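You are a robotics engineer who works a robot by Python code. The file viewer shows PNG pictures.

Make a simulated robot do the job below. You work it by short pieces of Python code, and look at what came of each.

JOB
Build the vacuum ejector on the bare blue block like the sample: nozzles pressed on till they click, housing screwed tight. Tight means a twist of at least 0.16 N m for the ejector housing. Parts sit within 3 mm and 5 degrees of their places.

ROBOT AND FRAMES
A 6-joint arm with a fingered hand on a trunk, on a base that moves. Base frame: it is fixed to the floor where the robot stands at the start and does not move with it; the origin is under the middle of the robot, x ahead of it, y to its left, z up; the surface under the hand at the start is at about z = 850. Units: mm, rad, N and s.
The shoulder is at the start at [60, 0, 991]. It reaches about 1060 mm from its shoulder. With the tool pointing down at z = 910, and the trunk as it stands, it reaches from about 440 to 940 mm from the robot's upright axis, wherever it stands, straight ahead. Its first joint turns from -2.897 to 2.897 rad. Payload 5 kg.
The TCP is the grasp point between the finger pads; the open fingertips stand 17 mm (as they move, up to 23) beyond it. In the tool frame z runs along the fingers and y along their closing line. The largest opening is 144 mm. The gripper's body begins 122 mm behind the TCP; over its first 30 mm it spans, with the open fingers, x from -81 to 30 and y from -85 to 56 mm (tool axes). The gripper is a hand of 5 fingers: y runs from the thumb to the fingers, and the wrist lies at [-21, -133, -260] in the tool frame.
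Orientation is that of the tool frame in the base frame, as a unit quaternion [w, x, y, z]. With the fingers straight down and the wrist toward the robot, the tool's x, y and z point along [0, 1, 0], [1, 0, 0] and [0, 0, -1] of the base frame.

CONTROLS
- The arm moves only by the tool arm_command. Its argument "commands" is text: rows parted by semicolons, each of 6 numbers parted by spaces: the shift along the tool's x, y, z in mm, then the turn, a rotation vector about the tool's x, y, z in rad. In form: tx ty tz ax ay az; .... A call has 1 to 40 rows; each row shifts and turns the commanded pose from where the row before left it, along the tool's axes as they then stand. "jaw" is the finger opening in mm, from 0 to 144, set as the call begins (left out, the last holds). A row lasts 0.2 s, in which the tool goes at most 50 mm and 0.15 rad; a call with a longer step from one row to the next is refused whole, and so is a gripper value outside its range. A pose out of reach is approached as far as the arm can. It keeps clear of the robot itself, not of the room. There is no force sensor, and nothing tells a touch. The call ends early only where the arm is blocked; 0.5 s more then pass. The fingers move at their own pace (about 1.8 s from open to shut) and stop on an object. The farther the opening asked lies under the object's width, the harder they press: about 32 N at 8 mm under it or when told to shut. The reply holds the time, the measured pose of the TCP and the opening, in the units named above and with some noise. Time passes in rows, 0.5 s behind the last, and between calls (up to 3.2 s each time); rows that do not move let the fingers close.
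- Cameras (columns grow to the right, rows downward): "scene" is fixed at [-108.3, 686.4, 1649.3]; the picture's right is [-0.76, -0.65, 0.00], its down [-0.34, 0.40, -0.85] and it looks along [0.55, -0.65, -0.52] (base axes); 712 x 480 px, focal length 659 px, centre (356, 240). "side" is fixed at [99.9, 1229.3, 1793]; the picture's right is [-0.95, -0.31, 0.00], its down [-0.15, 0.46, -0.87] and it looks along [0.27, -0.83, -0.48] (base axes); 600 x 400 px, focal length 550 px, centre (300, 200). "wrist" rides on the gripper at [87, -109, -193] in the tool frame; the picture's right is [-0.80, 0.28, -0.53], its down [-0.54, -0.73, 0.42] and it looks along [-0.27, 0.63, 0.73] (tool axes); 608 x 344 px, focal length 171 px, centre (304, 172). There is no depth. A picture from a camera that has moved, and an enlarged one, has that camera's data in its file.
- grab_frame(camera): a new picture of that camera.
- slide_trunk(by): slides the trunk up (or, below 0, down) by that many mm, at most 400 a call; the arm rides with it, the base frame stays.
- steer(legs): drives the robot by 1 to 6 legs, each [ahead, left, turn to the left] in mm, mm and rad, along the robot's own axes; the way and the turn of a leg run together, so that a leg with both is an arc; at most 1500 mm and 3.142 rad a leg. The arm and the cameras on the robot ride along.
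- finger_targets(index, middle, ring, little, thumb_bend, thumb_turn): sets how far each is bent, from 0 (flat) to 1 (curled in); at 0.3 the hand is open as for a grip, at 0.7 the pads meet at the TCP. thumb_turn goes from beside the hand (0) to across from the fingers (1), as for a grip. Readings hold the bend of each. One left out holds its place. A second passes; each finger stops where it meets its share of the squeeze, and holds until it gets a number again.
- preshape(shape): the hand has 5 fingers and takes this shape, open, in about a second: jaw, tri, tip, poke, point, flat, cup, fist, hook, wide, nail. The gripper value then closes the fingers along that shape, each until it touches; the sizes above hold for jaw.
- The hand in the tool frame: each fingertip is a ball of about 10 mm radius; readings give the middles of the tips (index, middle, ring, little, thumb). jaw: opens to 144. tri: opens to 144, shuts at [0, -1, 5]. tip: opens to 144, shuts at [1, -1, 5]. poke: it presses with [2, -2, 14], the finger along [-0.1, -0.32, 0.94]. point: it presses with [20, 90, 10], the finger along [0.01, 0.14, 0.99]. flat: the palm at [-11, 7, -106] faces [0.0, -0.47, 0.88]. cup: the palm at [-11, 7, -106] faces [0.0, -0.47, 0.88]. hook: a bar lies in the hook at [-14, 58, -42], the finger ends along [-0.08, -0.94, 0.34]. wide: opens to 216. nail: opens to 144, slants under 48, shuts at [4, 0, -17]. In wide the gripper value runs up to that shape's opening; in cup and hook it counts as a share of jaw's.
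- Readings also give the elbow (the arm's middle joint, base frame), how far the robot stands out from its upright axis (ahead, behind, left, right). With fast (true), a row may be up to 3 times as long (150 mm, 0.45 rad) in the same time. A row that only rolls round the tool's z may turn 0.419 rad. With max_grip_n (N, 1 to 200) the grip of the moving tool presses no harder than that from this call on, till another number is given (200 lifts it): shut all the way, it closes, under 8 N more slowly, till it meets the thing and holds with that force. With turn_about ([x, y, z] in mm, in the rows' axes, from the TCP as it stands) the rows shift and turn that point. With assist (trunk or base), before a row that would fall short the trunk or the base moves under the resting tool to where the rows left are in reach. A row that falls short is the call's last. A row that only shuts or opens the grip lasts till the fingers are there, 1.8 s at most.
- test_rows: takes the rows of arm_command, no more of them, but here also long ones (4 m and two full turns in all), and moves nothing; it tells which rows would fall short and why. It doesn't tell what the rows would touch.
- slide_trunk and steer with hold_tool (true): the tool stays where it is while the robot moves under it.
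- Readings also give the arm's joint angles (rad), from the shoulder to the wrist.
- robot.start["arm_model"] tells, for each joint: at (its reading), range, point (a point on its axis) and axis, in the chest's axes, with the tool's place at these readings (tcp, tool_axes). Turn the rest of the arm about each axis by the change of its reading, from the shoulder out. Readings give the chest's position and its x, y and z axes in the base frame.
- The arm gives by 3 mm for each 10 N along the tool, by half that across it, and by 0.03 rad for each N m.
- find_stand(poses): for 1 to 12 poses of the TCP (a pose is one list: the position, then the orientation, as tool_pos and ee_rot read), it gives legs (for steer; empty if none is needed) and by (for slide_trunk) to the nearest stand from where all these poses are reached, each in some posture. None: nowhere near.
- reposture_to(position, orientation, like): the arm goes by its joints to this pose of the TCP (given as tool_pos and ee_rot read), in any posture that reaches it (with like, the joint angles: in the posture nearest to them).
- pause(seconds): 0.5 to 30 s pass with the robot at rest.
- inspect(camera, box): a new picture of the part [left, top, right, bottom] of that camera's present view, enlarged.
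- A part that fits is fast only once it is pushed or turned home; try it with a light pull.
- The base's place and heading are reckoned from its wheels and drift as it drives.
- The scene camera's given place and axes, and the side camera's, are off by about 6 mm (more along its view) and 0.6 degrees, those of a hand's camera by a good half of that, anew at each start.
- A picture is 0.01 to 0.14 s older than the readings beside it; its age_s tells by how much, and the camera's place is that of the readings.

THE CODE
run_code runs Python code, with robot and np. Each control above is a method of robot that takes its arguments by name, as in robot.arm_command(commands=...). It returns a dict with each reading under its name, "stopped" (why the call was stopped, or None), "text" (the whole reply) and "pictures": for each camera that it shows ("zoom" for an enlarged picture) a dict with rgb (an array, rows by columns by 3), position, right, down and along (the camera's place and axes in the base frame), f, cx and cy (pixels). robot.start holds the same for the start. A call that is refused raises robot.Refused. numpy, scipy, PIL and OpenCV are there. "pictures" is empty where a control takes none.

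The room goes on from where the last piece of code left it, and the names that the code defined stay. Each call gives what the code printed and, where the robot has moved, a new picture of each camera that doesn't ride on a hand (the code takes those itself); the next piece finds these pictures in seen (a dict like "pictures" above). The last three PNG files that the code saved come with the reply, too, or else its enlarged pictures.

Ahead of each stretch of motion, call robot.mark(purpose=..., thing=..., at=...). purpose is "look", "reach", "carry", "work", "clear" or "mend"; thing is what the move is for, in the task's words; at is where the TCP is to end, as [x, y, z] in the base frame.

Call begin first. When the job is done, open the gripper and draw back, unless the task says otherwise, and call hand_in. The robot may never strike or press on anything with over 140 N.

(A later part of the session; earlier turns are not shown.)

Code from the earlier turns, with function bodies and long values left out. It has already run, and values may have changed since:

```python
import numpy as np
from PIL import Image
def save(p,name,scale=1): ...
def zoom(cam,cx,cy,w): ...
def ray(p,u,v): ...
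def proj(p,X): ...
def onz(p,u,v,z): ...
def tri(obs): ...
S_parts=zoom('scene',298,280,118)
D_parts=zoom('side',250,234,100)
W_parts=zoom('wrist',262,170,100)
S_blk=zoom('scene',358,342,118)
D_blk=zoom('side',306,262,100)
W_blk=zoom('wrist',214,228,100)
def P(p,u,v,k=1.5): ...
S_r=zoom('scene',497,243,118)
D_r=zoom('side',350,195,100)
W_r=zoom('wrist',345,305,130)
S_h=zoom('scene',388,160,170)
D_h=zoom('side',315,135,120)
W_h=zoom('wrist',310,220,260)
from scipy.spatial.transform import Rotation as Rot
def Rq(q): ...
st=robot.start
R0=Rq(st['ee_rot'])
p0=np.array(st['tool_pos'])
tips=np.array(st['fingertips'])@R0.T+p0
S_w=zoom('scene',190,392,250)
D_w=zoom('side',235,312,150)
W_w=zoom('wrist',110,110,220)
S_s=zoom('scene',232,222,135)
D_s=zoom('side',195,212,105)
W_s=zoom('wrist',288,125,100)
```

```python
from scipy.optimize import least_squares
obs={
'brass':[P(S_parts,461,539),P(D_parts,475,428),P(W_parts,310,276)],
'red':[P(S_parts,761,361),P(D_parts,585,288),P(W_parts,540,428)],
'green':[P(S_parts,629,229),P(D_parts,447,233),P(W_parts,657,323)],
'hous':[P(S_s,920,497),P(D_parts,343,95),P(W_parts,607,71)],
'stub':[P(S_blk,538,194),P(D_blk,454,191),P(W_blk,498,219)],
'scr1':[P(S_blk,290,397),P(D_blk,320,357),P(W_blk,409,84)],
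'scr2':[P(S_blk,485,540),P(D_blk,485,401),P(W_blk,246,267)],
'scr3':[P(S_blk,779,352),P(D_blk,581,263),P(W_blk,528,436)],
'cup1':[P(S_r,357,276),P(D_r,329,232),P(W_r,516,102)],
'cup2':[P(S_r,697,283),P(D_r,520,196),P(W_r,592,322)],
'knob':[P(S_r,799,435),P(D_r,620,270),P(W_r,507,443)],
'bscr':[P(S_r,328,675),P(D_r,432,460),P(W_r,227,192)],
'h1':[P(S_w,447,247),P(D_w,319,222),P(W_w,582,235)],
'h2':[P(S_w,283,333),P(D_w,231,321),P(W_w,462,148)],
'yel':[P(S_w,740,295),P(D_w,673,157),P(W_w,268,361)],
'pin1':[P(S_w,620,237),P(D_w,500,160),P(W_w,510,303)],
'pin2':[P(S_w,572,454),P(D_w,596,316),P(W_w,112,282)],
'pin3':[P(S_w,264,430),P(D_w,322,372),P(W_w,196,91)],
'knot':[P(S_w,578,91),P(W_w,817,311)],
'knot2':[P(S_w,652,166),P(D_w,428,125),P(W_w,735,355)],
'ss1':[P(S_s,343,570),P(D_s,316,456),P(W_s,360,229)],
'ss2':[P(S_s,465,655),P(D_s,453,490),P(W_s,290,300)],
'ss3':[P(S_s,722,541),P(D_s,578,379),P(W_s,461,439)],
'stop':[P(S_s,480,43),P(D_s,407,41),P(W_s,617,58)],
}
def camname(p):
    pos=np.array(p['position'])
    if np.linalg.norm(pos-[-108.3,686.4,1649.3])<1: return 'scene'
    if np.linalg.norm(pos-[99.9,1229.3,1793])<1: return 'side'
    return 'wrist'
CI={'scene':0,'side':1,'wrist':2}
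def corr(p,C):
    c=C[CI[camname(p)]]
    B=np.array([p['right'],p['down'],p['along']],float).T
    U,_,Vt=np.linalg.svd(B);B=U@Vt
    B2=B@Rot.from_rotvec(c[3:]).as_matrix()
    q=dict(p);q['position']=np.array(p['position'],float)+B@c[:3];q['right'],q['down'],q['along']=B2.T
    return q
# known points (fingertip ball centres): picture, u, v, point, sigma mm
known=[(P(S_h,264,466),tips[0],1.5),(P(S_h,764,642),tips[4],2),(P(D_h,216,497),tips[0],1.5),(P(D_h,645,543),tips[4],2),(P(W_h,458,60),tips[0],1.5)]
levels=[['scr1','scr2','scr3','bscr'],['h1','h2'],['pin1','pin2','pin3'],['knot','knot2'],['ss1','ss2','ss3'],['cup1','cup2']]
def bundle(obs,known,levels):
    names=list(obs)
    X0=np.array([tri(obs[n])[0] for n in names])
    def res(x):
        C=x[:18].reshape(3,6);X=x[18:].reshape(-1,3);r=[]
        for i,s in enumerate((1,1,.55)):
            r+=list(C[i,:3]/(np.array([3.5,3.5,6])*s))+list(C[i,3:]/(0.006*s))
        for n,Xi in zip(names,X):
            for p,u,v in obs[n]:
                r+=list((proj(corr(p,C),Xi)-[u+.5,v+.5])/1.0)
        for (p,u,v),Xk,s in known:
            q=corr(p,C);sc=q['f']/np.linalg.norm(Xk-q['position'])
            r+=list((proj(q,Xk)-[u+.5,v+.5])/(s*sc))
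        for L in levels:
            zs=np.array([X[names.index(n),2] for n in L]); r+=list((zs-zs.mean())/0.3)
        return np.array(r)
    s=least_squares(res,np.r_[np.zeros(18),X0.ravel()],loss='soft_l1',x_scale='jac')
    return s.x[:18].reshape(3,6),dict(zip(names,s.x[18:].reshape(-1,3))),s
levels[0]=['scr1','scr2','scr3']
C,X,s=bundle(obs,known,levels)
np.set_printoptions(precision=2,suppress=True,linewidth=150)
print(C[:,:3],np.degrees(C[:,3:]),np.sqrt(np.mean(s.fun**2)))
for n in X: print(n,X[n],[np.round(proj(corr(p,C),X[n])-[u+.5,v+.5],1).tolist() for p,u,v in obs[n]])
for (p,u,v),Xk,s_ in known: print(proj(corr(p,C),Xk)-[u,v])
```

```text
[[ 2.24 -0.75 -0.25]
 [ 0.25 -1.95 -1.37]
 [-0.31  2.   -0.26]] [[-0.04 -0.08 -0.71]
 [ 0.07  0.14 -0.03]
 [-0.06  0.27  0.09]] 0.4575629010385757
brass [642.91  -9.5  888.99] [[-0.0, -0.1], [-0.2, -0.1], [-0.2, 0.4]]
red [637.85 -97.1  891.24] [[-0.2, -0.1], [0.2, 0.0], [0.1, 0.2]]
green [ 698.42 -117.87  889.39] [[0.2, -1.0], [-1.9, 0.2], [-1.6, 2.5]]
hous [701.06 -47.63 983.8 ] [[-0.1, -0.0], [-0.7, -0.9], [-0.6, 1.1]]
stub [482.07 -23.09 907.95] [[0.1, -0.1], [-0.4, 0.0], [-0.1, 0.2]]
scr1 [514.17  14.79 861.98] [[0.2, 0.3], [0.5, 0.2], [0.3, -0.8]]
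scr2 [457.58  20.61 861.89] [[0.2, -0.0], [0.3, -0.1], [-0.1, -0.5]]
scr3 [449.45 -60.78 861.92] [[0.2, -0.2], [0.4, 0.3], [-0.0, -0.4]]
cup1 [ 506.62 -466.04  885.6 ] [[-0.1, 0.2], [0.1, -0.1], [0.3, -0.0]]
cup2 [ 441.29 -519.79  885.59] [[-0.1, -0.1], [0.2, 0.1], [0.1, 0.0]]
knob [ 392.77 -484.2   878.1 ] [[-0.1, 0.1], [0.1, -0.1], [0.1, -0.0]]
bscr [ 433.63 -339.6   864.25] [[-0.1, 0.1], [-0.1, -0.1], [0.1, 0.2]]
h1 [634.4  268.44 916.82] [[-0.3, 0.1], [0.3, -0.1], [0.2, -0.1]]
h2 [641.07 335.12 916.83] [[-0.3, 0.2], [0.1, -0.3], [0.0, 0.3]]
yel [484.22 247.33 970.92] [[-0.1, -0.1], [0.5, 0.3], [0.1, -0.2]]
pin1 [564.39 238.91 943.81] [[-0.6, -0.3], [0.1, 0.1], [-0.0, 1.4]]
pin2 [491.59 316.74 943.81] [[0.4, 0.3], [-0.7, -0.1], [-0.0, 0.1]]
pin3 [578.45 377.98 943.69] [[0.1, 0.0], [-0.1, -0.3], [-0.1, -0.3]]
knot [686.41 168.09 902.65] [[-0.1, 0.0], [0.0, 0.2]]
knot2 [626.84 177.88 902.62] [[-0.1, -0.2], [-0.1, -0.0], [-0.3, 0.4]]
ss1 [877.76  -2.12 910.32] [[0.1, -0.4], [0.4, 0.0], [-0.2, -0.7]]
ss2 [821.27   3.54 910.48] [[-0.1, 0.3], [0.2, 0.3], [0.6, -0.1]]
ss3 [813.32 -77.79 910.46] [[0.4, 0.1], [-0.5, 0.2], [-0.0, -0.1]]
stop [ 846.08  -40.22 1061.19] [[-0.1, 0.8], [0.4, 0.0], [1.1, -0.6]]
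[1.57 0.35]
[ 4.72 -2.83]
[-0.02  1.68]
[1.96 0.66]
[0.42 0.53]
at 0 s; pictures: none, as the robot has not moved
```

```python
def circ(c,r,n=72):
    a=np.linspace(0,2*np.pi,n)
    return np.c_[c[0]+r*np.cos(a),c[1]+r*np.sin(a),np.full(n,c[2])]
def dia(p,X,ul,ur,k=1.5):
    q=corr(p,C); z=(X-q['position'])@q['along']
    # account for off-axis stretch
    pts=proj(q,circ(X,10)); w=pts[:,0].max()-pts[:,0].min()
    return (ur-ul)/k/w*20
def zfront(p,X,r,v,k=1.5):
    q=corr(p,C)
    from scipy.optimize import brentq
    return brentq(lambda z: proj(q,circ([X[0],X[1],z],r))[:,1].max()-(v+.5)/k,800,1200)
for n,ul,ur,vb,vs,ul2,ur2 in (('brass',428,502,665,594,436,488),('red',715,811,498,418,728,796),('green',571,691,362,265,586,672)):
    d=dia(S_parts,X[n]-[0,0,15],ul,ur); print(n,'d',d,'zbottom',zfront(S_parts,X[n],d/2,vb),'zshoulder',zfront(S_parts,X[n],d/2,vs),'d2',dia(S_parts,X[n],ul2,ur2),'top',X[n][2])
h=X['hous']
d=dia(S_parts,h-[0,0,115],293,520);print('ring d',d,zfront(S_parts,h,d/2,527),zfront(S_parts,h,d/2,484))
d=dia(S_parts,h-[0,0,30],272,502);print('cap d',d,zfront(S_parts,h,d/2,194),zfront(S_parts,h,d/2,148))
print('tube',dia(S_parts,h-[0,0,60],289,502),'sil',dia(S_parts,h-[0,0,20],330,440),'ring inner',dia(S_parts,h-[0,0,110],314,498))
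b=X['stub']
d=dia(S_blk,b-[0,0,15],442,636);print('boss',d,zfront(S_blk,b,d/2-1,283),zfront(S_blk,b,d/2,330),'stub',dia(S_blk,b,517,559),zfront(S_blk,b,4,238))
print('block corner',tri([(corr(p,C),u,v) for p,u,v in [P(S_blk,531,396),P(D_blk,496,305),P(W_blk,314,272)]]))
s_=X['stop']
print('sample: ')
for n,ul,ur,vb,z in(('brass',489,550,445,950),('red',469,554,383,975),('green',448,557,316,1000),('ring',425,623,514,940),('cap',390,591,214,1030)):
    d=dia(S_s,np.r_[s_[:2],z],ul,ur);print(n,d,zfront(S_s,s_,d/2,vb))
print('block corner',tri([(corr(p,C),u,v) for p,u,v in [P(S_s,497,541),P(D_s,464,401),P(W_s,357,277)]]))
# wooden bench edge
for u,v in ((173,262),(353,402)): print(onz(corr(robot.start['pictures']['scene'],C),u,v,902.6))
for u,v in ((355,413),(577,252),(272,330),(233,299),(347,293)): print(onz(corr(robot.start['pictures']['scene'],C),u,v,853))
```

```text
brass d 15.726438066267152 zbottom 861.4055188107411 zshoulder 880.3470749398836 d2 10.982445717295493 top 888.9914819812307
red d 21.315450007896878 zbottom 861.6170629716271 zshoulder 883.4050188490821 d2 15.008780244111122 top 891.2413283679005
green d 27.569662453016548 zbottom 861.5437360829171 zshoulder 888.4018992963196 d2 19.644860885206267 top 889.3935468652055
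ring d 50.46905780079061 860.9772059288406 872.6883792200045
cap d 49.413258833835854 948.5552469268188 960.2252586345184
tube 46.32442159566921 sil 23.53543424245878 ring inner 40.82796898335884
boss 38.48012190327863 900.5029678913586 889.495013963981 stub 8.275391245326336 900.1048943246626
block corner (array([458.7 ,   6.07, 888.56]), [0.2, 0.43, 0.51])
sample: 
brass 15.736012139783256 948.8839257877842
red 21.711990647482693 969.3169077661155
green 27.566425012369727 990.8201506120694
ring 51.278101455753315 938.7460580661681
cap 50.2227391684949 1026.505671646512
block corner (array([822.27, -11.13, 938.47]), [0.25, 0.15, 0.15])
[900.47  70.36 902.6 ]
[368.4  123.31 902.6 ]
[381.82 102.28 853.  ]
[ 321.87 -595.93  853.  ]
[636.2   46.56 853.  ]
[766.23  31.3  853.  ]
[ 607.91 -135.45  853.  ]
at 0 s; pictures: none, as the robot has not moved
```

```python
AM=robot.start['arm_model']
q_at=np.array(AM['at']);qr=np.array(AM['range']);JP=np.array(AM['point']);JA=np.array(AM['axis'])
def fk(q,chest=np.array([-0.7,-0.4,991.0]),pts=False):
    R=np.eye(3);t=np.zeros(3);out=[]
    for i in range(7):
        out.append(R@JP[i]+t+chest)
        if np.linalg.norm(JA[i])<.5: continue
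        Ri=Rot.from_rotvec(JA[i]/np.linalg.norm(JA[i])*(q[i]-q_at[i])).as_matrix()
        t=t+R@(JP[i]-Ri@JP[i]);R=R@Ri
    p=R@np.array(AM['tcp'])+t+chest;Rt=R@np.array(AM['tool_axes']).T
    return (p,Rt,np.array(out)) if pts else (p,Rt)
RD=np.array([[0,1,0],[1,0,0],[0,0,-1.]]).T
def Ry(deg): return Rot.from_euler('z',deg,degrees=True).as_matrix()@RD
idx=[0,1,3,4,5,6]
def ik(p,R,q0,chest=np.array([-0.7,-0.4,991.0])):
    def f(x):
        q=np.zeros(7);q[idx]=x;pp,RR=fk(q,chest)
        return np.r_[pp-p,200*Rot.from_matrix(RR@R.T).as_rotvec()]
    s=least_squares(f,np.clip(q0[idx],qr[idx,0]+1e-4,qr[idx,1]-1e-4),bounds=(qr[idx,0],qr[idx,1]))
    q=np.zeros(7);q[idx]=s.x
    return q,np.linalg.norm(s.fun)
print(fk(q_at))
for name,p in (('block hi',[482,-23,990]),('block lo',[482,-23,920]),('brass',[643,-9.5,885])):
    print(name)
    for sgn in (1,-1):
        q=q_at.copy()
        for y in range(0,sgn*181,sgn*20):
            q,e=ik(np.array(p,float),Ry(y),q)
            print(y,q,round(e,1))
            if e>3: break
```

```text
(array([ 488.4,  -97.4, 1150.6]), array([[ 0.,  1.,  0.],
       [ 1., -0.,  0.],
       [ 0.,  0., -1.]]))
block hi
0 [ 0.15 -0.43  0.    2.29 -0.05  0.75 -0.43] 0.0
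20 [ 0.28 -0.35  0.    2.23  0.28  0.92 -1.16] 0.0
40 [ 0.36 -0.23  0.    2.13  0.35  1.18 -1.68] 0.0
60 [ 0.38 -0.1   0.    2.01  0.27  1.45 -2.08] 0.0
80 [ 0.36  0.02  0.    1.87  0.12  1.7  -2.43] 0.0
100 [ 0.31  0.14  0.    1.74 -0.07  1.95 -2.77] 0.0
120 [ 0.22  0.2   0.    1.65 -0.27  2.09 -3.  ] 16.5
0 [ 0.15 -0.43  0.    2.29 -0.05  0.75 -0.43] 0.0
-20 [-0.01 -0.44  0.    2.29 -0.55  0.81  0.34] 0.0
-40 [-0.15 -0.37  0.    2.25 -0.9   1.06  0.86] 0.0
-60 [-0.24 -0.26  0.    2.15 -1.07  1.35  1.17] 0.0
-80 [-0.27 -0.13  0.    2.03 -1.15  1.63  1.36] 0.0
-100 [-0.26 -0.    0.    1.9  -1.18  1.89  1.5 ] 0.0
-120 [-0.22  0.12  0.    1.76 -1.2   2.12  1.62] 0.0
-140 [-0.15  0.21  0.    1.64 -1.19  2.33  1.74] 0.0
-160 [-0.08  0.28  0.    1.55 -1.16  2.5   1.88] 0.0
-180 [ 0.    0.32  0.    1.5  -1.05  2.58  2.09] 0.0
block lo
0 [ 0.15 -0.36  0.    2.42  0.07  0.53 -0.44] 0.0
20 [ 0.28 -0.28  0.    2.35  0.46  0.73 -1.26] 0.0
40 [ 0.36 -0.17  0.    2.25  0.49  1.01 -1.77] 0.0
60 [ 0.38 -0.04  0.    2.12  0.38  1.28 -2.14] 0.0
80 [ 0.36  0.09  0.    1.98  0.22  1.53 -2.46] 0.0
100 [ 0.31  0.19  0.    1.85  0.02  1.76 -2.77] 0.0
120 [ 0.23  0.27  0.    1.74 -0.18  1.92 -3.  ] 10.2
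0 [ 0.15 -0.36  0.    2.42  0.07  0.53 -0.44] 0.0
-20 [-0.01 -0.37  0.    2.42 -0.6   0.6   0.53] 0.0
-40 [-0.15 -0.3   0.    2.37 -0.95  0.88  1.08] 0.0
-60 [-0.24 -0.19  0.    2.27 -1.08  1.18  1.36] 0.0
-80 [-0.27 -0.06  0.    2.15 -1.11  1.45  1.55] 0.0
-100 [-0.26  0.06  0.    2.01 -1.1   1.69  1.69] 0.0
-120 [-0.22  0.17  0.    1.87 -1.07  1.91  1.81] 0.0
-140 [-0.15  0.27  0.    1.75 -1.03  2.09  1.94] 0.0
-160 [-0.08  0.33  0.    1.66 -0.95  2.22  2.1 ] 0.0
-180 [ 0.    0.37  0.    1.61 -0.83  2.28  2.32] 0.0
brass
0 [ 0.07  0.14  0.    2.01  0.01  0.41 -0.27] 0.0
20 [ 0.16  0.19  0.    1.95  0.49  0.59 -1.14] 0.0
40 [ 0.22  0.28  0.    1.83  0.53  0.89 -1.64] 0.0
60 [ 0.25  0.39  0.    1.67  0.41  1.2  -2.01] 0.0
80 [ 0.24  0.52  0.    1.48  0.24  1.51 -2.33] 0.0
100 [ 0.21  0.65  0.    1.28  0.02  1.82 -2.66] 0.0
120 [ 0.17  0.75  0.    1.1  -0.24  2.11 -3.  ] 4.0
0 [ 0.07  0.14  0.    2.01  0.01  0.41 -0.27] 0.0
-20 [-0.04  0.14  0.    2.01 -0.69  0.51  0.69] 0.0
-40 [-0.13  0.19  0.    1.95 -0.98  0.8   1.15] 0.0
-60 [-0.19  0.28  0.    1.83 -1.07  1.12  1.37] 0.0
-80 [-0.22  0.39  0.    1.66 -1.11  1.43  1.5 ] 0.0
-100 [-0.21  0.52  0.    1.48 -1.13  1.74  1.59] 0.0
-120 [-0.18  0.65  0.    1.28 -1.16  2.04  1.66] 0.0
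-140 [-0.14  0.77  0.    1.08 -1.21  2.34  1.71] 0.0
-160 [-0.08  0.87  0.    0.91 -1.27  2.63  1.76] 0.0
-180 [-0.02  0.93  0.    0.81 -1.26  2.84  1.89] 0.0
at 0 s; pictures: none, as the robot has not moved
```

```python
from scipy.spatial.transform import Slerp
from scipy.interpolate import CubicSpline
class St: pass
G=St();G.p=np.array(robot.start['tool_pos'],float);G.R=RD.copy();G.last=robot.start;G.log=[]
def rows_from(poses,p=None,R=None):
    p=G.p.copy() if p is None else p;R=G.R.copy() if R is None else R;rows=[]
    for pn,Rn in poses:
        t=np.round(R.T@(pn-p),3);a=np.round(Rot.from_matrix(R.T@Rn).as_rotvec(),5)
        rows.append(' '.join(f'{x:.3f}' for x in t)+' '+' '.join(f'{x:.5f}' for x in a))
        p=p+R@t;R=R@Rot.from_rotvec(a).as_matrix()
    return '; '.join(rows),p,R
def ease(n,ramp=3):
    v=np.array([min(1,(i+.6)/ramp,(n-i-.4)/ramp) for i in range(n)]);return np.cumsum(v)/v.sum()
def path(way,vmax=35,wmax=0.13,blend=25,ramp=3):
    # way: list of (p,R); corners rounded by smoothing; returns poses, one per row
    W=[(G.p,G.R)]+[(np.array(p,float),R) for p,R in way]
    ts=[0]
    for (a,Ra),(b,Rb) in zip(W[:-1],W[1:]):
        ts.append(ts[-1]+max(np.linalg.norm(b-a)/vmax,np.linalg.norm(Rot.from_matrix(Ra.T@Rb).as_rotvec())/wmax,1e-3))
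    ts=np.array(ts);T=ts[-1];sl=Slerp(ts,Rot.from_matrix([w[1] for w in W]));Pw=np.array([w[0] for w in W])
    n=max(1,int(np.ceil(T)))
    while np.max(np.diff(np.r_[0,ease(n,ramp)]))*T>1.0001: n+=1
    out=[]
    for s in ease(n,ramp)*T:
        s=min(s,T);h=min(blend/vmax,s,T-s);ss=np.clip(s+np.linspace(-h,h,21),0,T)
        p=np.array([np.interp(ss,ts,Pw[:,k]).mean() for k in range(3)])
        out.append((p,sl(ss).mean().as_matrix()))
    return out
def yawof(R): return np.degrees(np.arctan2(R[1,1],R[0,1]))
def show(r):
    G.last=r;G.log.append((G.p.copy(),G.R.copy(),{k:v for k,v in r.items() if k not in('pictures',)}))
    R=Rq(r['ee_rot']);e=np.degrees(Rot.from_matrix(R@G.R.T).as_rotvec())
    print('t',r['time_s'],'stopped',r['stopped'],'pos',r['tool_pos'],'cmd',G.p,'yaw %.1f'%yawof(R),'roterr',e,'w',r['width'])
def go(poses,**kw):
    s,p,R=rows_from(poses)
    r=robot.arm_command(commands=s,**kw);G.p,G.R=p,R;show(r)
    if r['stopped']: print(r['text'])
    return r
def test(poses): print(robot.test_rows(commands=rows_from(poses)[0])['text'])
pb=path([([643,-9.5,1030],Ry(-100))]);print(len(pb))
test(pb+[(np.array([643,-9.5,885.]),Ry(-100))])
robot.mark(purpose='reach',thing='brass nozzle',at=[643,-9.5,886])
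r=robot.preshape(shape='tri');print(r['text'])
save(zoom('scene',388,160,170),'a.png',1.5);save(zoom('side',315,135,120),'b.png',1.5)
```

```text
17
every row is in reach
fingertips at the last pose, as now bent (base frame): [[638.0, -92.0, 880.0], [613.0, -89.0, 879.0], [590.0, -86.0, 885.0], [569.0, -79.0, 911.0], [657.0, 71.0, 882.0]]
time_s: 0.9
tool_pos: [489.7, -95.4, 1150.7]
ee_rot: [0.0, 0.708, 0.706, 0.0]
width: 143.2
shape: tri
bend: [0.3, 0.3, 0.94, 0.93, 0.31, 0.97]
fingertips: [[11.7, 81.3, 4.8], [-12.8, 81.2, 5.8], [-36.7, -10.5, -74.7], [-52.0, -12.8, -79.7], [-0.7, -83.1, 3.1]]
joint angles: [0.379, -0.356, 0.0, 1.841, -0.089, 1.246, -0.78]
elbow: [-20.9, 31.7, 1335.0]
trunk travel left (down, up): [-400.0, 190.0]
robot x, y, heading: [2.8, 0.9, -0.001]
stands out: [597.0, 319.0, 319.0, 319.0]
chest position: [-0.7, -0.4, 991.0]
chest axes: [[1.0, 0.0, -0.0002], [0.0, 1.0, -0.0002], [0.0002, 0.0002, 1.0]]
at 1 s; pictures: scene, side, a.png, b.png
```

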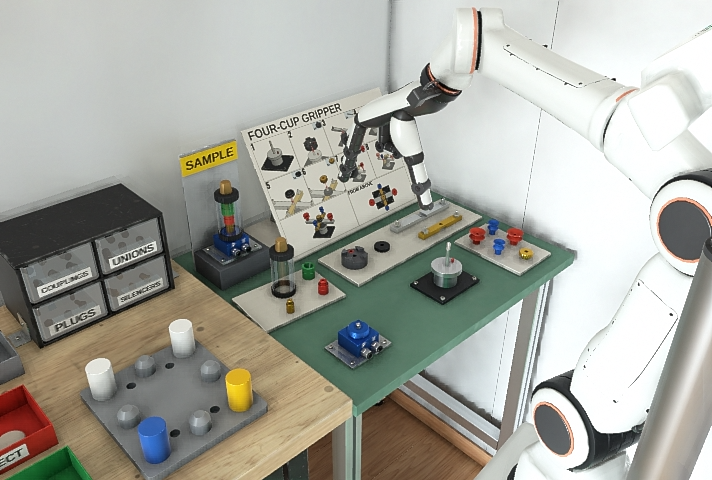

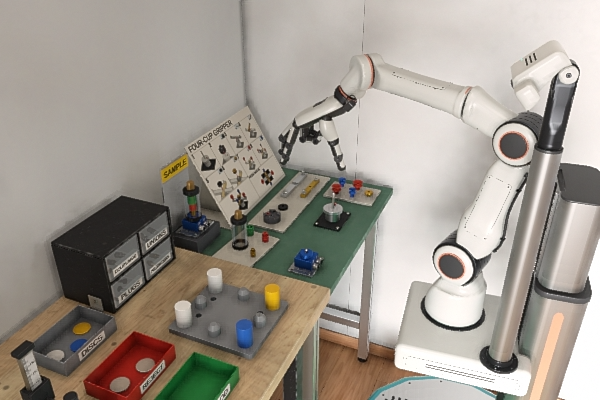

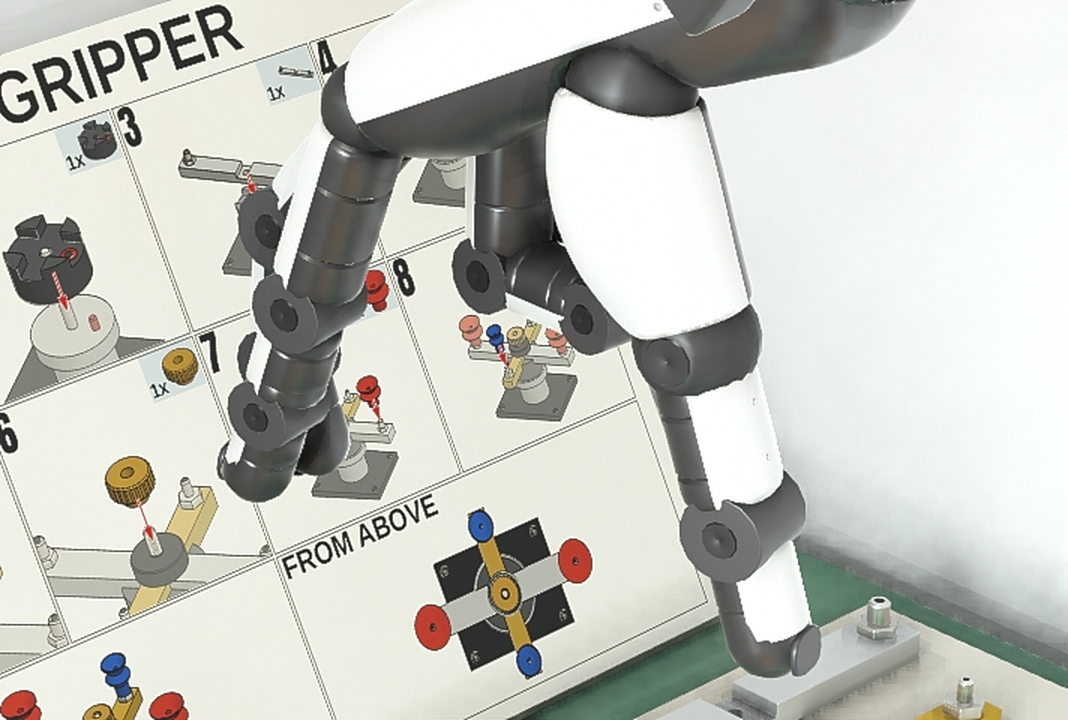

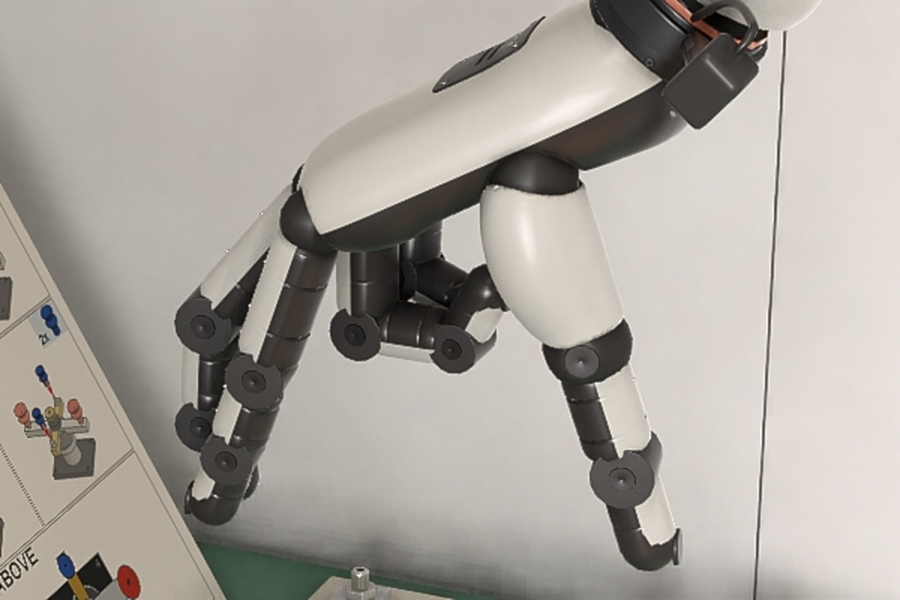

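```python
pb=path([([643,-9.5,1025],Ry(-100)),([643,-9.5,935],Ry(-100))]);print(len(pb))
r=go(pb,jaw=36);print(r['fingertips'],r['bend'])
def wcam():
    return robot.grab_frame(camera='wrist')['pictures']['wrist']
def zat(cam,X,w,full=None):
    if full is None: full=wcam() if cam=='wrist' else robot.start['pictures'][cam]
    u,v=proj(corr(full,C),X)
    W,H={'scene':(712,480),'side':(600,400),'wrist':(608,344)}[cam];h=w*H/W
    return zoom(cam,float(np.clip(u,w/2,W-w/2)),float(np.clip(v,h/2,H-h/2)),w)
w1=wcam();save(w1,'a.png',2)
W1a=zat('wrist',X['brass']+[0,0,15],100,w1);save(W1a,'b.png',1.5)
S1a=zat('scene',X['brass']+[0,0,25],118);save(S1a,'c.png',1.5)
print(proj(corr(W1a,C),X['brass'])*1.5)
```

```text
19
t 5.8 stopped None pos [642.6, -10.7, 935.8] cmd [643.   -9.5 935. ] yaw -100.0 roterr [0.12 0.1  0.02] w 36.2
[[11.3, 28.3, 5.2], [-12.2, 27.8, 6.0], [-34.8, -10.3, -78.4], [-52.4, -12.4, -88.1], [0.0, -28.6, 5.1]] [0.6, 0.6, 0.95, 0.96, 0.6, 1.0]
[413.44 279.71]
at 6 s; pictures: scene, side, a.png, b.png, c.png
```

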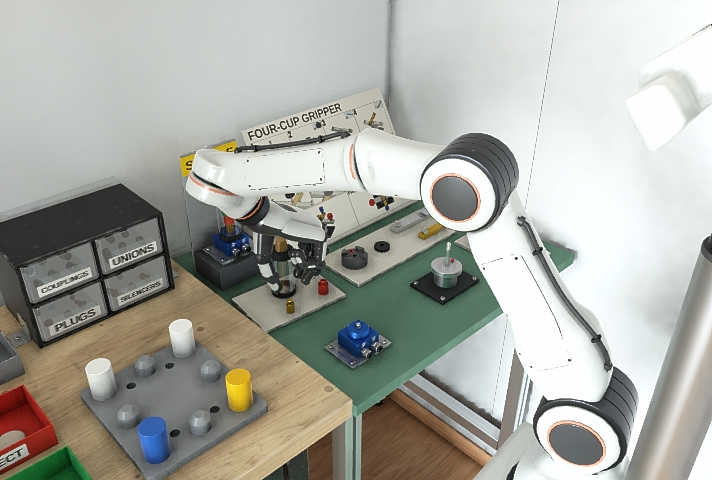

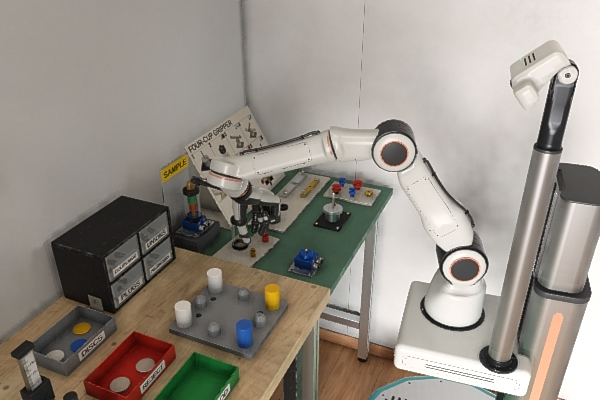

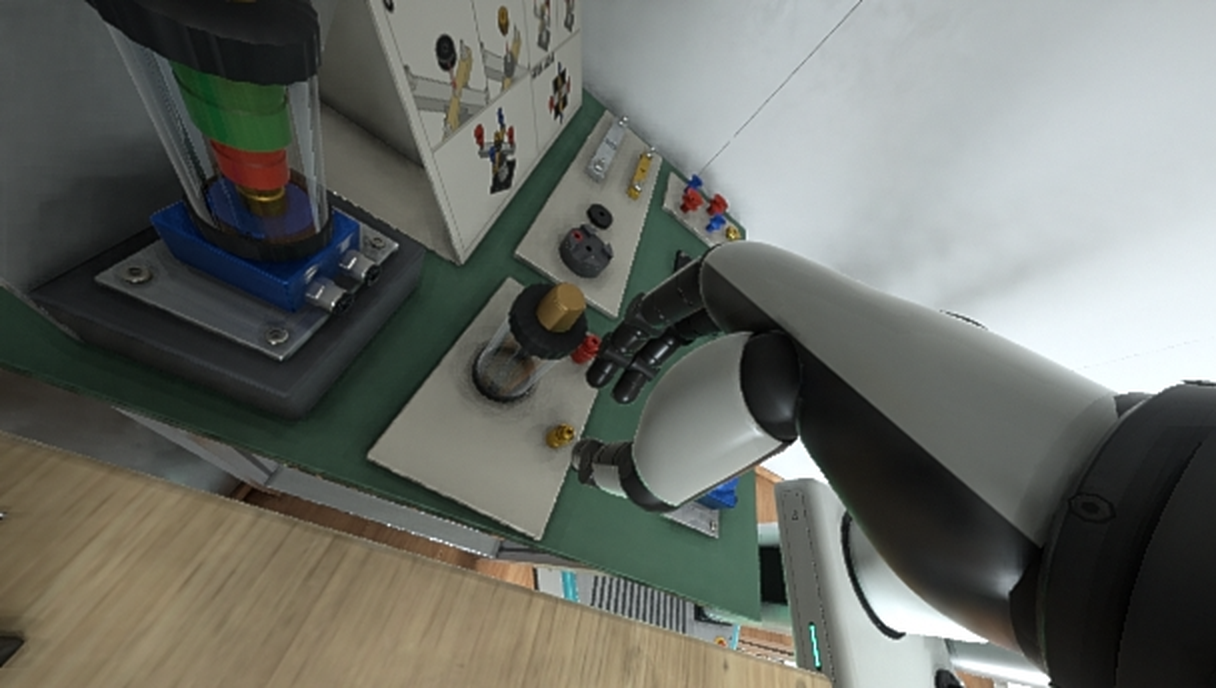

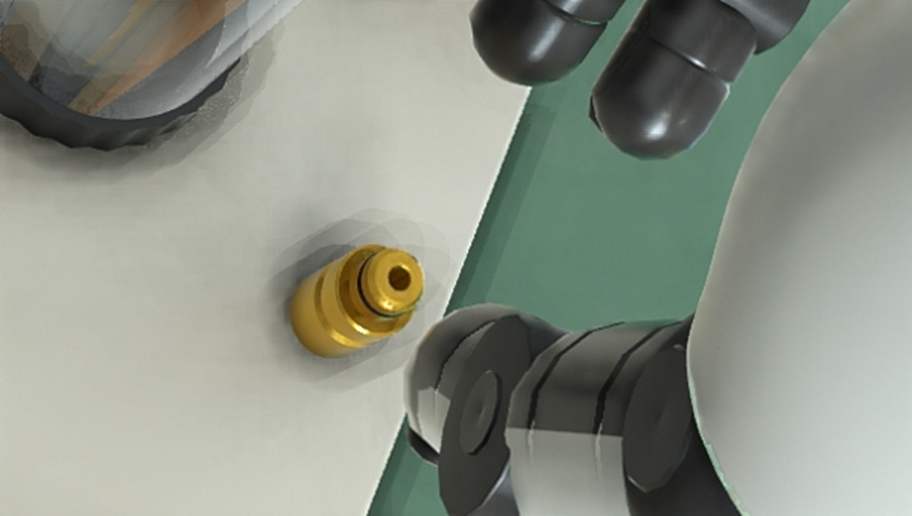

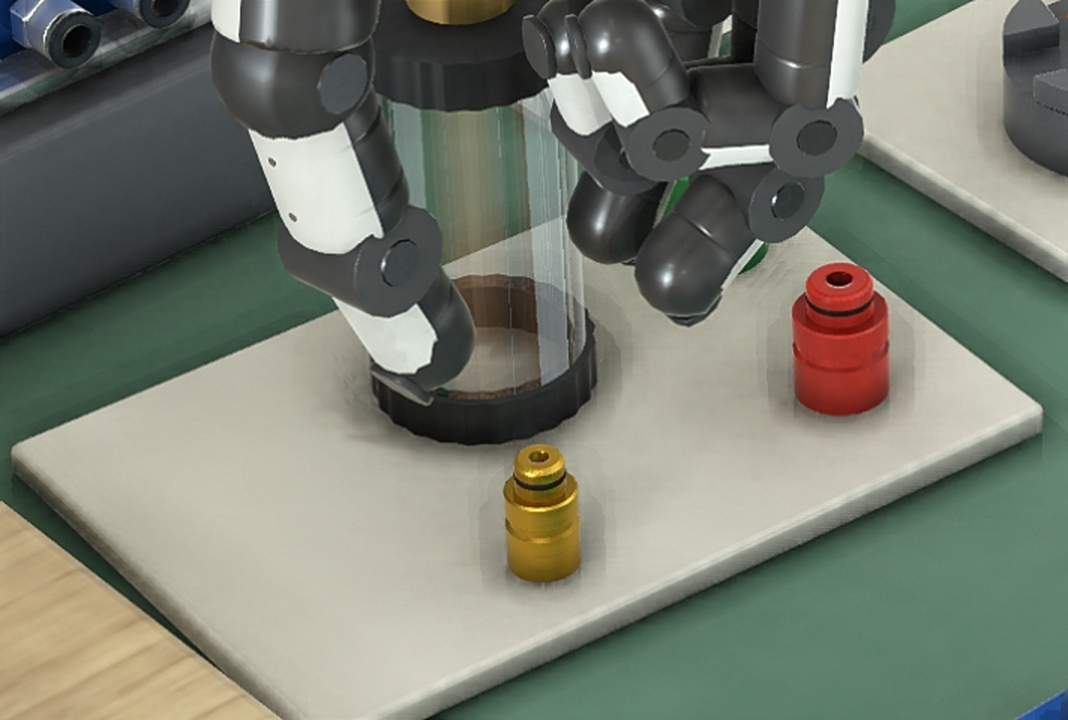

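```python
W1b=zoom('wrist',130,140,160);W1c=zoom('wrist',335,110,110);W1d=zoom('wrist',290,172,100)
save(W1b,'a.png',1.5);save(W1c,'b.png',1.5);save(W1d,'c.png',1.5)
for z in (w1,W1a,W1b,W1c,W1d): print(z['position'],np.round(z['along']*1000,1),np.round(z['right']*1000,1))
for n in ('ss1','ss2','ss3'): print(n,proj(corr(W1b,C),X[n])*1.5)
for n in ('cup1','cup2','knob'): print(n,proj(corr(W1c,C),X[n])*1.5)
for n in ('hous','red'): print(n,proj(corr(W1d,C),X[n])*1.5)
```

```text
[ 748.4   81.4 1127. ] [-371.9 -571.1 -731.8] [-831.3 -146.   536.4]
[ 748.4   81.4 1127. ] [-371.9 -571.1 -731.8] [-831.3 -146.   536.4]
[ 748.4   81.4 1127. ] [-371.9 -571.1 -731.8] [-831.3 -146.   536.4]
[ 748.4   81.4 1127. ] [-371.9 -571.1 -731.8] [-831.3 -146.   536.4]
[ 748.4   81.4 1127. ] [-371.9 -571.1 -731.8] [-831.3 -146.   536.4]
ss1 [132.09 243.98]
ss2 [523.49 418.55]
ss3 [805.49 151.96]
cup1 [563.19 175.05]
cup2 [669.88 189.93]
knob [736.77 308.47]
hous [430.2   45.84]
red [535.8  249.55]
at 6 s; pictures: a.png, b.png, c.png
```

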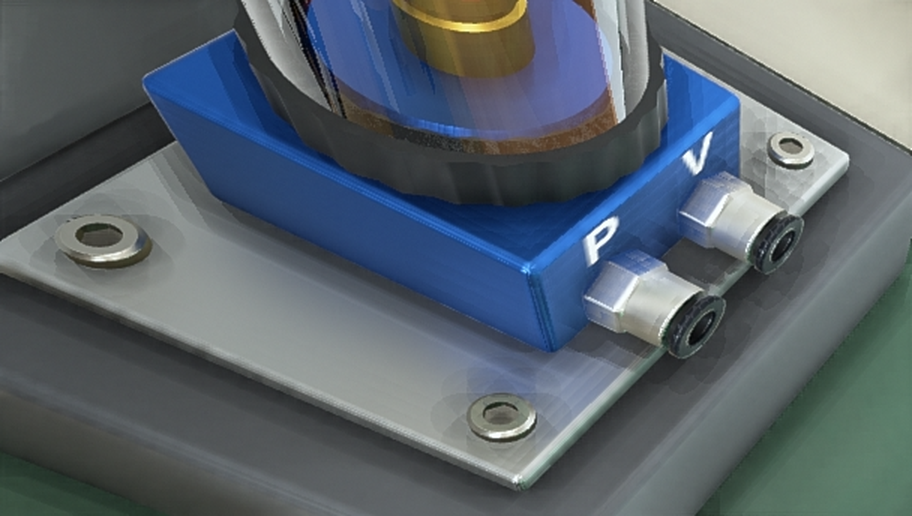

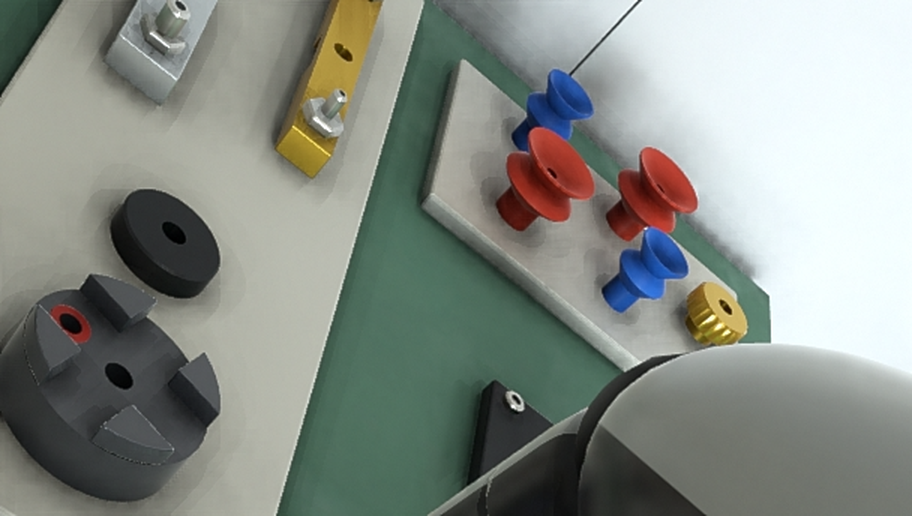

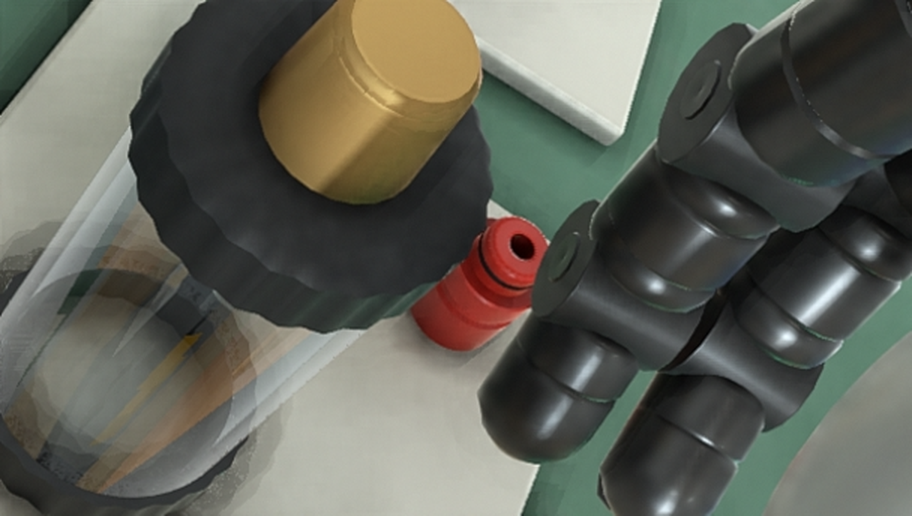

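```python
obs['brass'].append(P(W1a,399,277))
obs['ss1'].append(P(W1b,99,235));obs['ss2'].append(P(W1b,501,412));obs['ss3'].append(P(W1b,791,146))
obs['cup1'].append(P(W1c,552,174));obs['knob'].append(P(W1c,726,305))
obs['red'].append(P(W1d,521,246));obs['hous'].append(P(W1d,414,41))
obs['hub']=[P(S_parts,1046,139),P(D_parts,647,131),P(W1c,118,375)]
obs['hubr']=[P(S_parts,1015,99),P(D_parts,611,113),P(W1c,71,323)]
obs['disc']=[P(D_parts,746,48),P(W1c,174,232)]
def vkey(p): return tuple(np.round(p['position'],1))
VC={}
def corr(p,C,V=None):
    V=VC if V is None else V
    nm=camname(p);c=C[CI[nm]].copy()
    if nm=='wrist' and vkey(p) in V: c=c+V[vkey(p)]
    B=np.array([p['right'],p['down'],p['along']],float).T
    U,_,Vt=np.linalg.svd(B);B=U@Vt
    B2=B@Rot.from_rotvec(c[3:]).as_matrix()
    q=dict(p);q['position']=np.array(p['position'],float)+B@c[:3];q['right'],q['down'],q['along']=B2.T
    return q
def bundle(obs,known,levels):
    names=list(obs)
    X0=np.array([tri(obs[n])[0] for n in names])
    views=sorted({vkey(o[0]) for n in names for o in obs[n] if camname(o[0])=='wrist'});nv=len(views)
    def res(x):
        C=x[:18].reshape(3,6);Vv=x[18:18+6*nv].reshape(-1,6);X=x[18+6*nv:].reshape(-1,3);r=[];V=dict(zip(views,Vv));cache={}
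        def cc(p):
            if id(p) not in cache: cache[id(p)]=corr(p,C,V)
            return cache[id(p)]
        for i,s in enumerate((1,1,.55)):
            r+=list(C[i,:3]/(np.array([3.5,3.5,6])*s))+list(C[i,3:]/(0.007*s))
        r+=list((Vv/np.array([.25,.25,.25,.001,.001,.001])).ravel())
        for n,Xi in zip(names,X):
            for p,u,v in obs[n]:
                r+=list((proj(cc(p),Xi)-[u+.5,v+.5])/0.6)
        for (p,u,v),Xk,s in known:
            q=cc(p);sc=q['f']/np.linalg.norm(Xk-q['position'])
            r+=list((proj(q,Xk)-[u+.5,v+.5])/(s*sc))
        for L in levels:
            zs=np.array([X[names.index(n),2] for n in L]); r+=list((zs-zs.mean())/0.2)
        return np.array(r)
    s=least_squares(res,np.r_[np.zeros(18+6*nv),X0.ravel()],loss='soft_l1',x_scale='jac')
    VC.clear();VC.update(dict(zip(views,s.x[18:18+6*nv].reshape(-1,6))))
    return s.x[:18].reshape(3,6),dict(zip(names,s.x[18+6*nv:].reshape(-1,3))),s
def report():
    print(C[:,:3],np.degrees(C[:,3:]),np.sqrt(np.mean(s.fun**2)))
    for k_,v in VC.items(): print('view',v[:3],np.degrees(v[3:]))
    for n in X: print(n,X[n],[np.round(proj(corr(p,C),X[n])-[u+.5,v+.5],1).tolist() for p,u,v in obs[n]])
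C,X,s=bundle(obs,known,levels);report()
from PIL import ImageDraw
def overlay(p,name,curves=(),balls=(),k=1.5,pts=()):
    q=corr(p,C);im=Image.fromarray(np.asarray(p['rgb']).astype(np.uint8));im=im.resize((int(im.width*k),int(im.height*k)),Image.LANCZOS);d=ImageDraw.Draw(im)
    cs=list(curves)
    for c,rad in balls:
        v=c-q['position'];v/=np.linalg.norm(v);e1=np.cross(v,[0,0,1]);e1/=np.linalg.norm(e1);e2=np.cross(v,e1);a=np.linspace(0,2*np.pi,60)
        cs.append(c+rad*(np.outer(np.cos(a),e1)+np.outer(np.sin(a),e2)))
    for c in cs:
        for u,v in proj(q,c)*k-.5: d.point((round(u),round(v)),fill=(255,0,255))
    for c in pts:
        u,v=proj(q,c)*k-.5;d.line((u-4,v,u+4,v),fill=(0,255,255));d.line((u,v-4,u,v+4),fill=(0,255,255))
    im.save(name)
def tipsb(r): return np.array(r['fingertips'])@Rq(r['ee_rot']).T+r['tool_pos']
tb=tipsb(G.last);b=X['brass']
cv=[circ([b[0],b[1],b[2]+dz],rr) for dz,rr in ((-28,8),(-8,8),(0,4.5))]
for z,n in ((W1a,'a.png'),(S1a,'b.png')): overlay(z,n,cv,[(tb[i],10) for i in (0,1,4)])
```

```text
[[ 2.6   0.03 -1.1 ]
 [ 0.18 -2.12 -3.61]
 [-0.49  2.15  0.57]] [[ 0.   -0.13 -0.61]
 [ 0.05  0.11  0.09]
 [ 0.02  0.4   0.17]] 0.6817896773084886
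view [-0.03  0.05 -0.01] [ 0.02 -0.02 -0.01]
view [ 0.02 -0.02  0.01] [-0.01  0.04  0.02]
brass [644.73  -9.92 888.25] [[0.1, -0.3], [-0.1, -0.2], [-0.3, 0.4], [-0.2, 0.2]]
red [639.81 -97.74 890.21] [[-0.3, 0.1], [0.0, 0.1], [0.1, 0.2], [0.1, -0.1]]
green [ 700.51 -118.59  888.48] [[0.2, -0.9], [-2.0, 0.2], [-1.6, 2.5]]
hous [702.54 -47.79 983.43] [[-0.3, 0.3], [-0.3, -0.7], [-1.4, 0.9], [0.1, -0.3]]
stub [483.62 -23.47 906.84] [[-0.0, -0.1], [-0.5, -0.0], [-0.1, 0.3]]
scr1 [515.95  14.41 860.74] [[0.1, 0.4], [0.4, 0.2], [0.4, -0.6]]
scr2 [459.23  20.3  860.6 ] [[0.1, -0.0], [0.2, -0.1], [-0.1, -0.3]]
scr3 [451.02 -61.2  860.62] [[0.1, -0.3], [0.3, 0.3], [-0.1, -0.2]]
cup1 [ 508.2  -467.59  883.93] [[0.0, 0.4], [-0.0, -0.1], [0.2, -0.2], [0.2, -0.2]]
cup2 [ 442.62 -521.23  883.94] [[0.1, -0.1], [0.1, 0.1], [-0.0, -0.1]]
knob [ 394.14 -485.87  876.22] [[0.2, 0.0], [-0.1, -0.2], [0.3, -0.3], [-0.0, 1.5]]
bscr [ 435.02 -340.54  862.74] [[-0.1, 0.1], [-0.2, -0.2], [0.1, 0.2]]
h1 [636.47 268.44 916.03] [[-0.2, 0.1], [0.3, -0.1], [0.2, -0.2]]
h2 [643.23 335.24 916.05] [[-0.2, 0.2], [0.0, -0.3], [0.0, 0.2]]
yel [485.82 247.3  969.97] [[-0.0, -0.2], [0.4, 0.3], [0.1, -0.2]]
pin1 [566.21 238.83 942.89] [[-0.5, -0.2], [0.1, 0.2], [0.0, 1.4]]
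pin2 [493.36 316.82 942.83] [[0.5, 0.1], [-0.8, -0.1], [-0.1, -0.0]]
pin3 [580.47 378.18 942.78] [[0.3, 0.1], [-0.1, -0.2], [-0.0, -0.4]]
knot [688.61 167.91 901.85] [[-0.1, 0.1], [0.1, 0.1]]
knot2 [628.83 177.75 901.81] [[-0.1, -0.3], [-0.1, -0.0], [-0.3, 0.4]]
ss1 [880.53  -2.74 909.8 ] [[-0.2, -0.5], [-0.1, 0.0], [-0.1, -0.8], [0.2, 0.0]]
ss2 [823.73   2.84 909.94] [[0.1, 0.1], [0.1, 0.1], [0.9, -0.1], [-0.1, 0.2]]
ss3 [815.42 -78.5  909.98] [[0.8, -0.0], [-0.2, 0.1], [-0.1, 0.1], [-0.3, 0.1]]
stop [ 848.23  -41.01 1061.02] [[-0.1, 0.7], [0.3, 0.0], [1.4, -0.5]]
hub [ 663.95 -222.74  877.74] [[-0.1, -0.1], [0.1, 0.4], [0.1, -0.2]]
hubr [ 680.77 -230.75  878.08] [[-0.2, 0.0], [0.6, 0.1], [-0.0, -0.2]]
disc [ 655.33 -306.66  869.13] [[0.0, -0.2], [-0.1, 0.1]]
at 6 s; pictures: a.png, b.png
```

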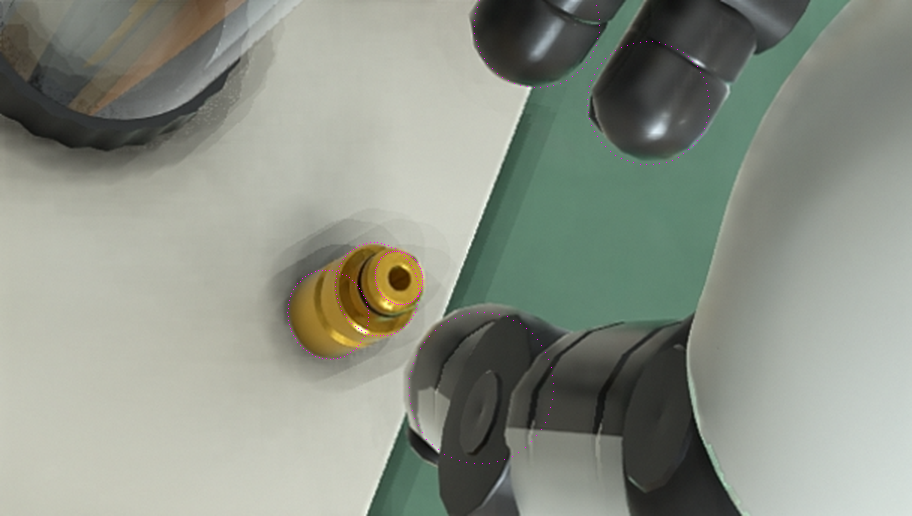

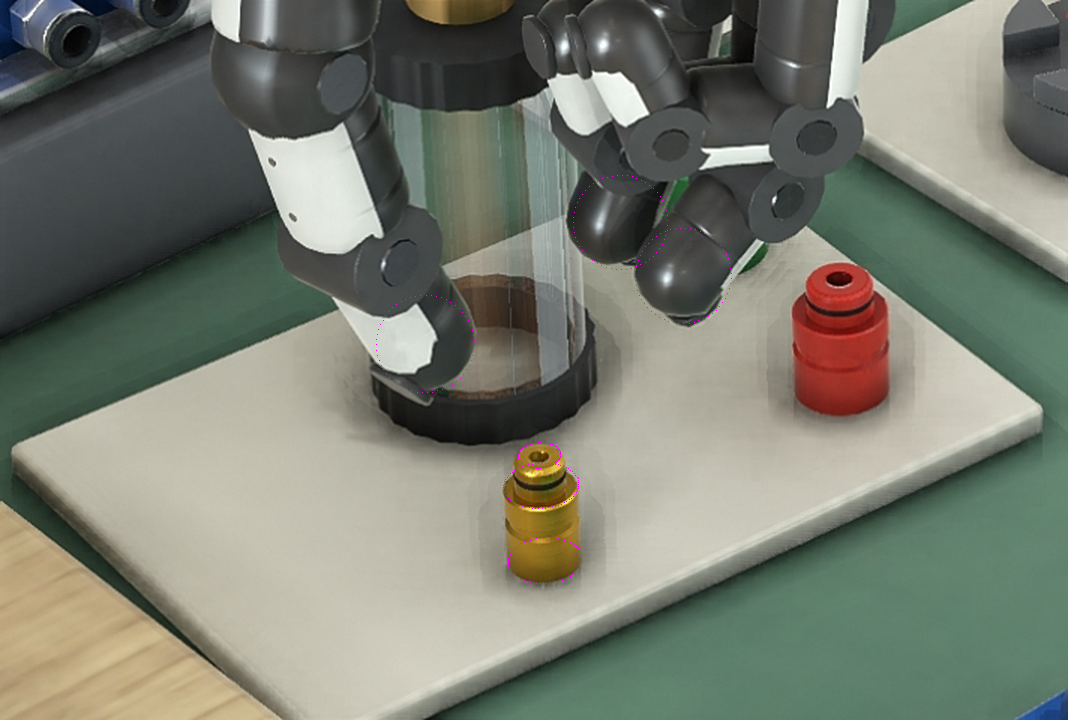

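```python
def off(): return np.array(G.last['tool_pos'])-G.p
R=Ry(-100)
tgt=np.array([X['brass'][0],X['brass'][1],881.7])-R@np.array([-0.4,2.0,0])
robot.mark(purpose='reach',thing='brass nozzle',at=tgt.tolist())
r=go(path([(tgt-off(),R)],vmax=14));print(tgt)
W2a=zat('wrist',X['brass'],100);S2a=zat('scene',X['brass'],118)
tb=tipsb(G.last)
for z,n in ((W2a,'a.png'),(S2a,'b.png')): overlay(z,n,cv,[(tb[i],10) for i in (0,1,4)])
print((X['brass']-r['tool_pos'])@Rq(r['ee_rot']))
```

```text
t 7.5 stopped None pos [645.9, -8.6, 881.1] cmd [645.87  -6.82 880.9 ] yaw -100.0 roterr [0.01 0.11 0.02] w 36.2
[645.48  -8.02 881.7 ]
[-0.93  1.51 -7.15]
at 8 s; pictures: scene, side, a.png, b.png
```

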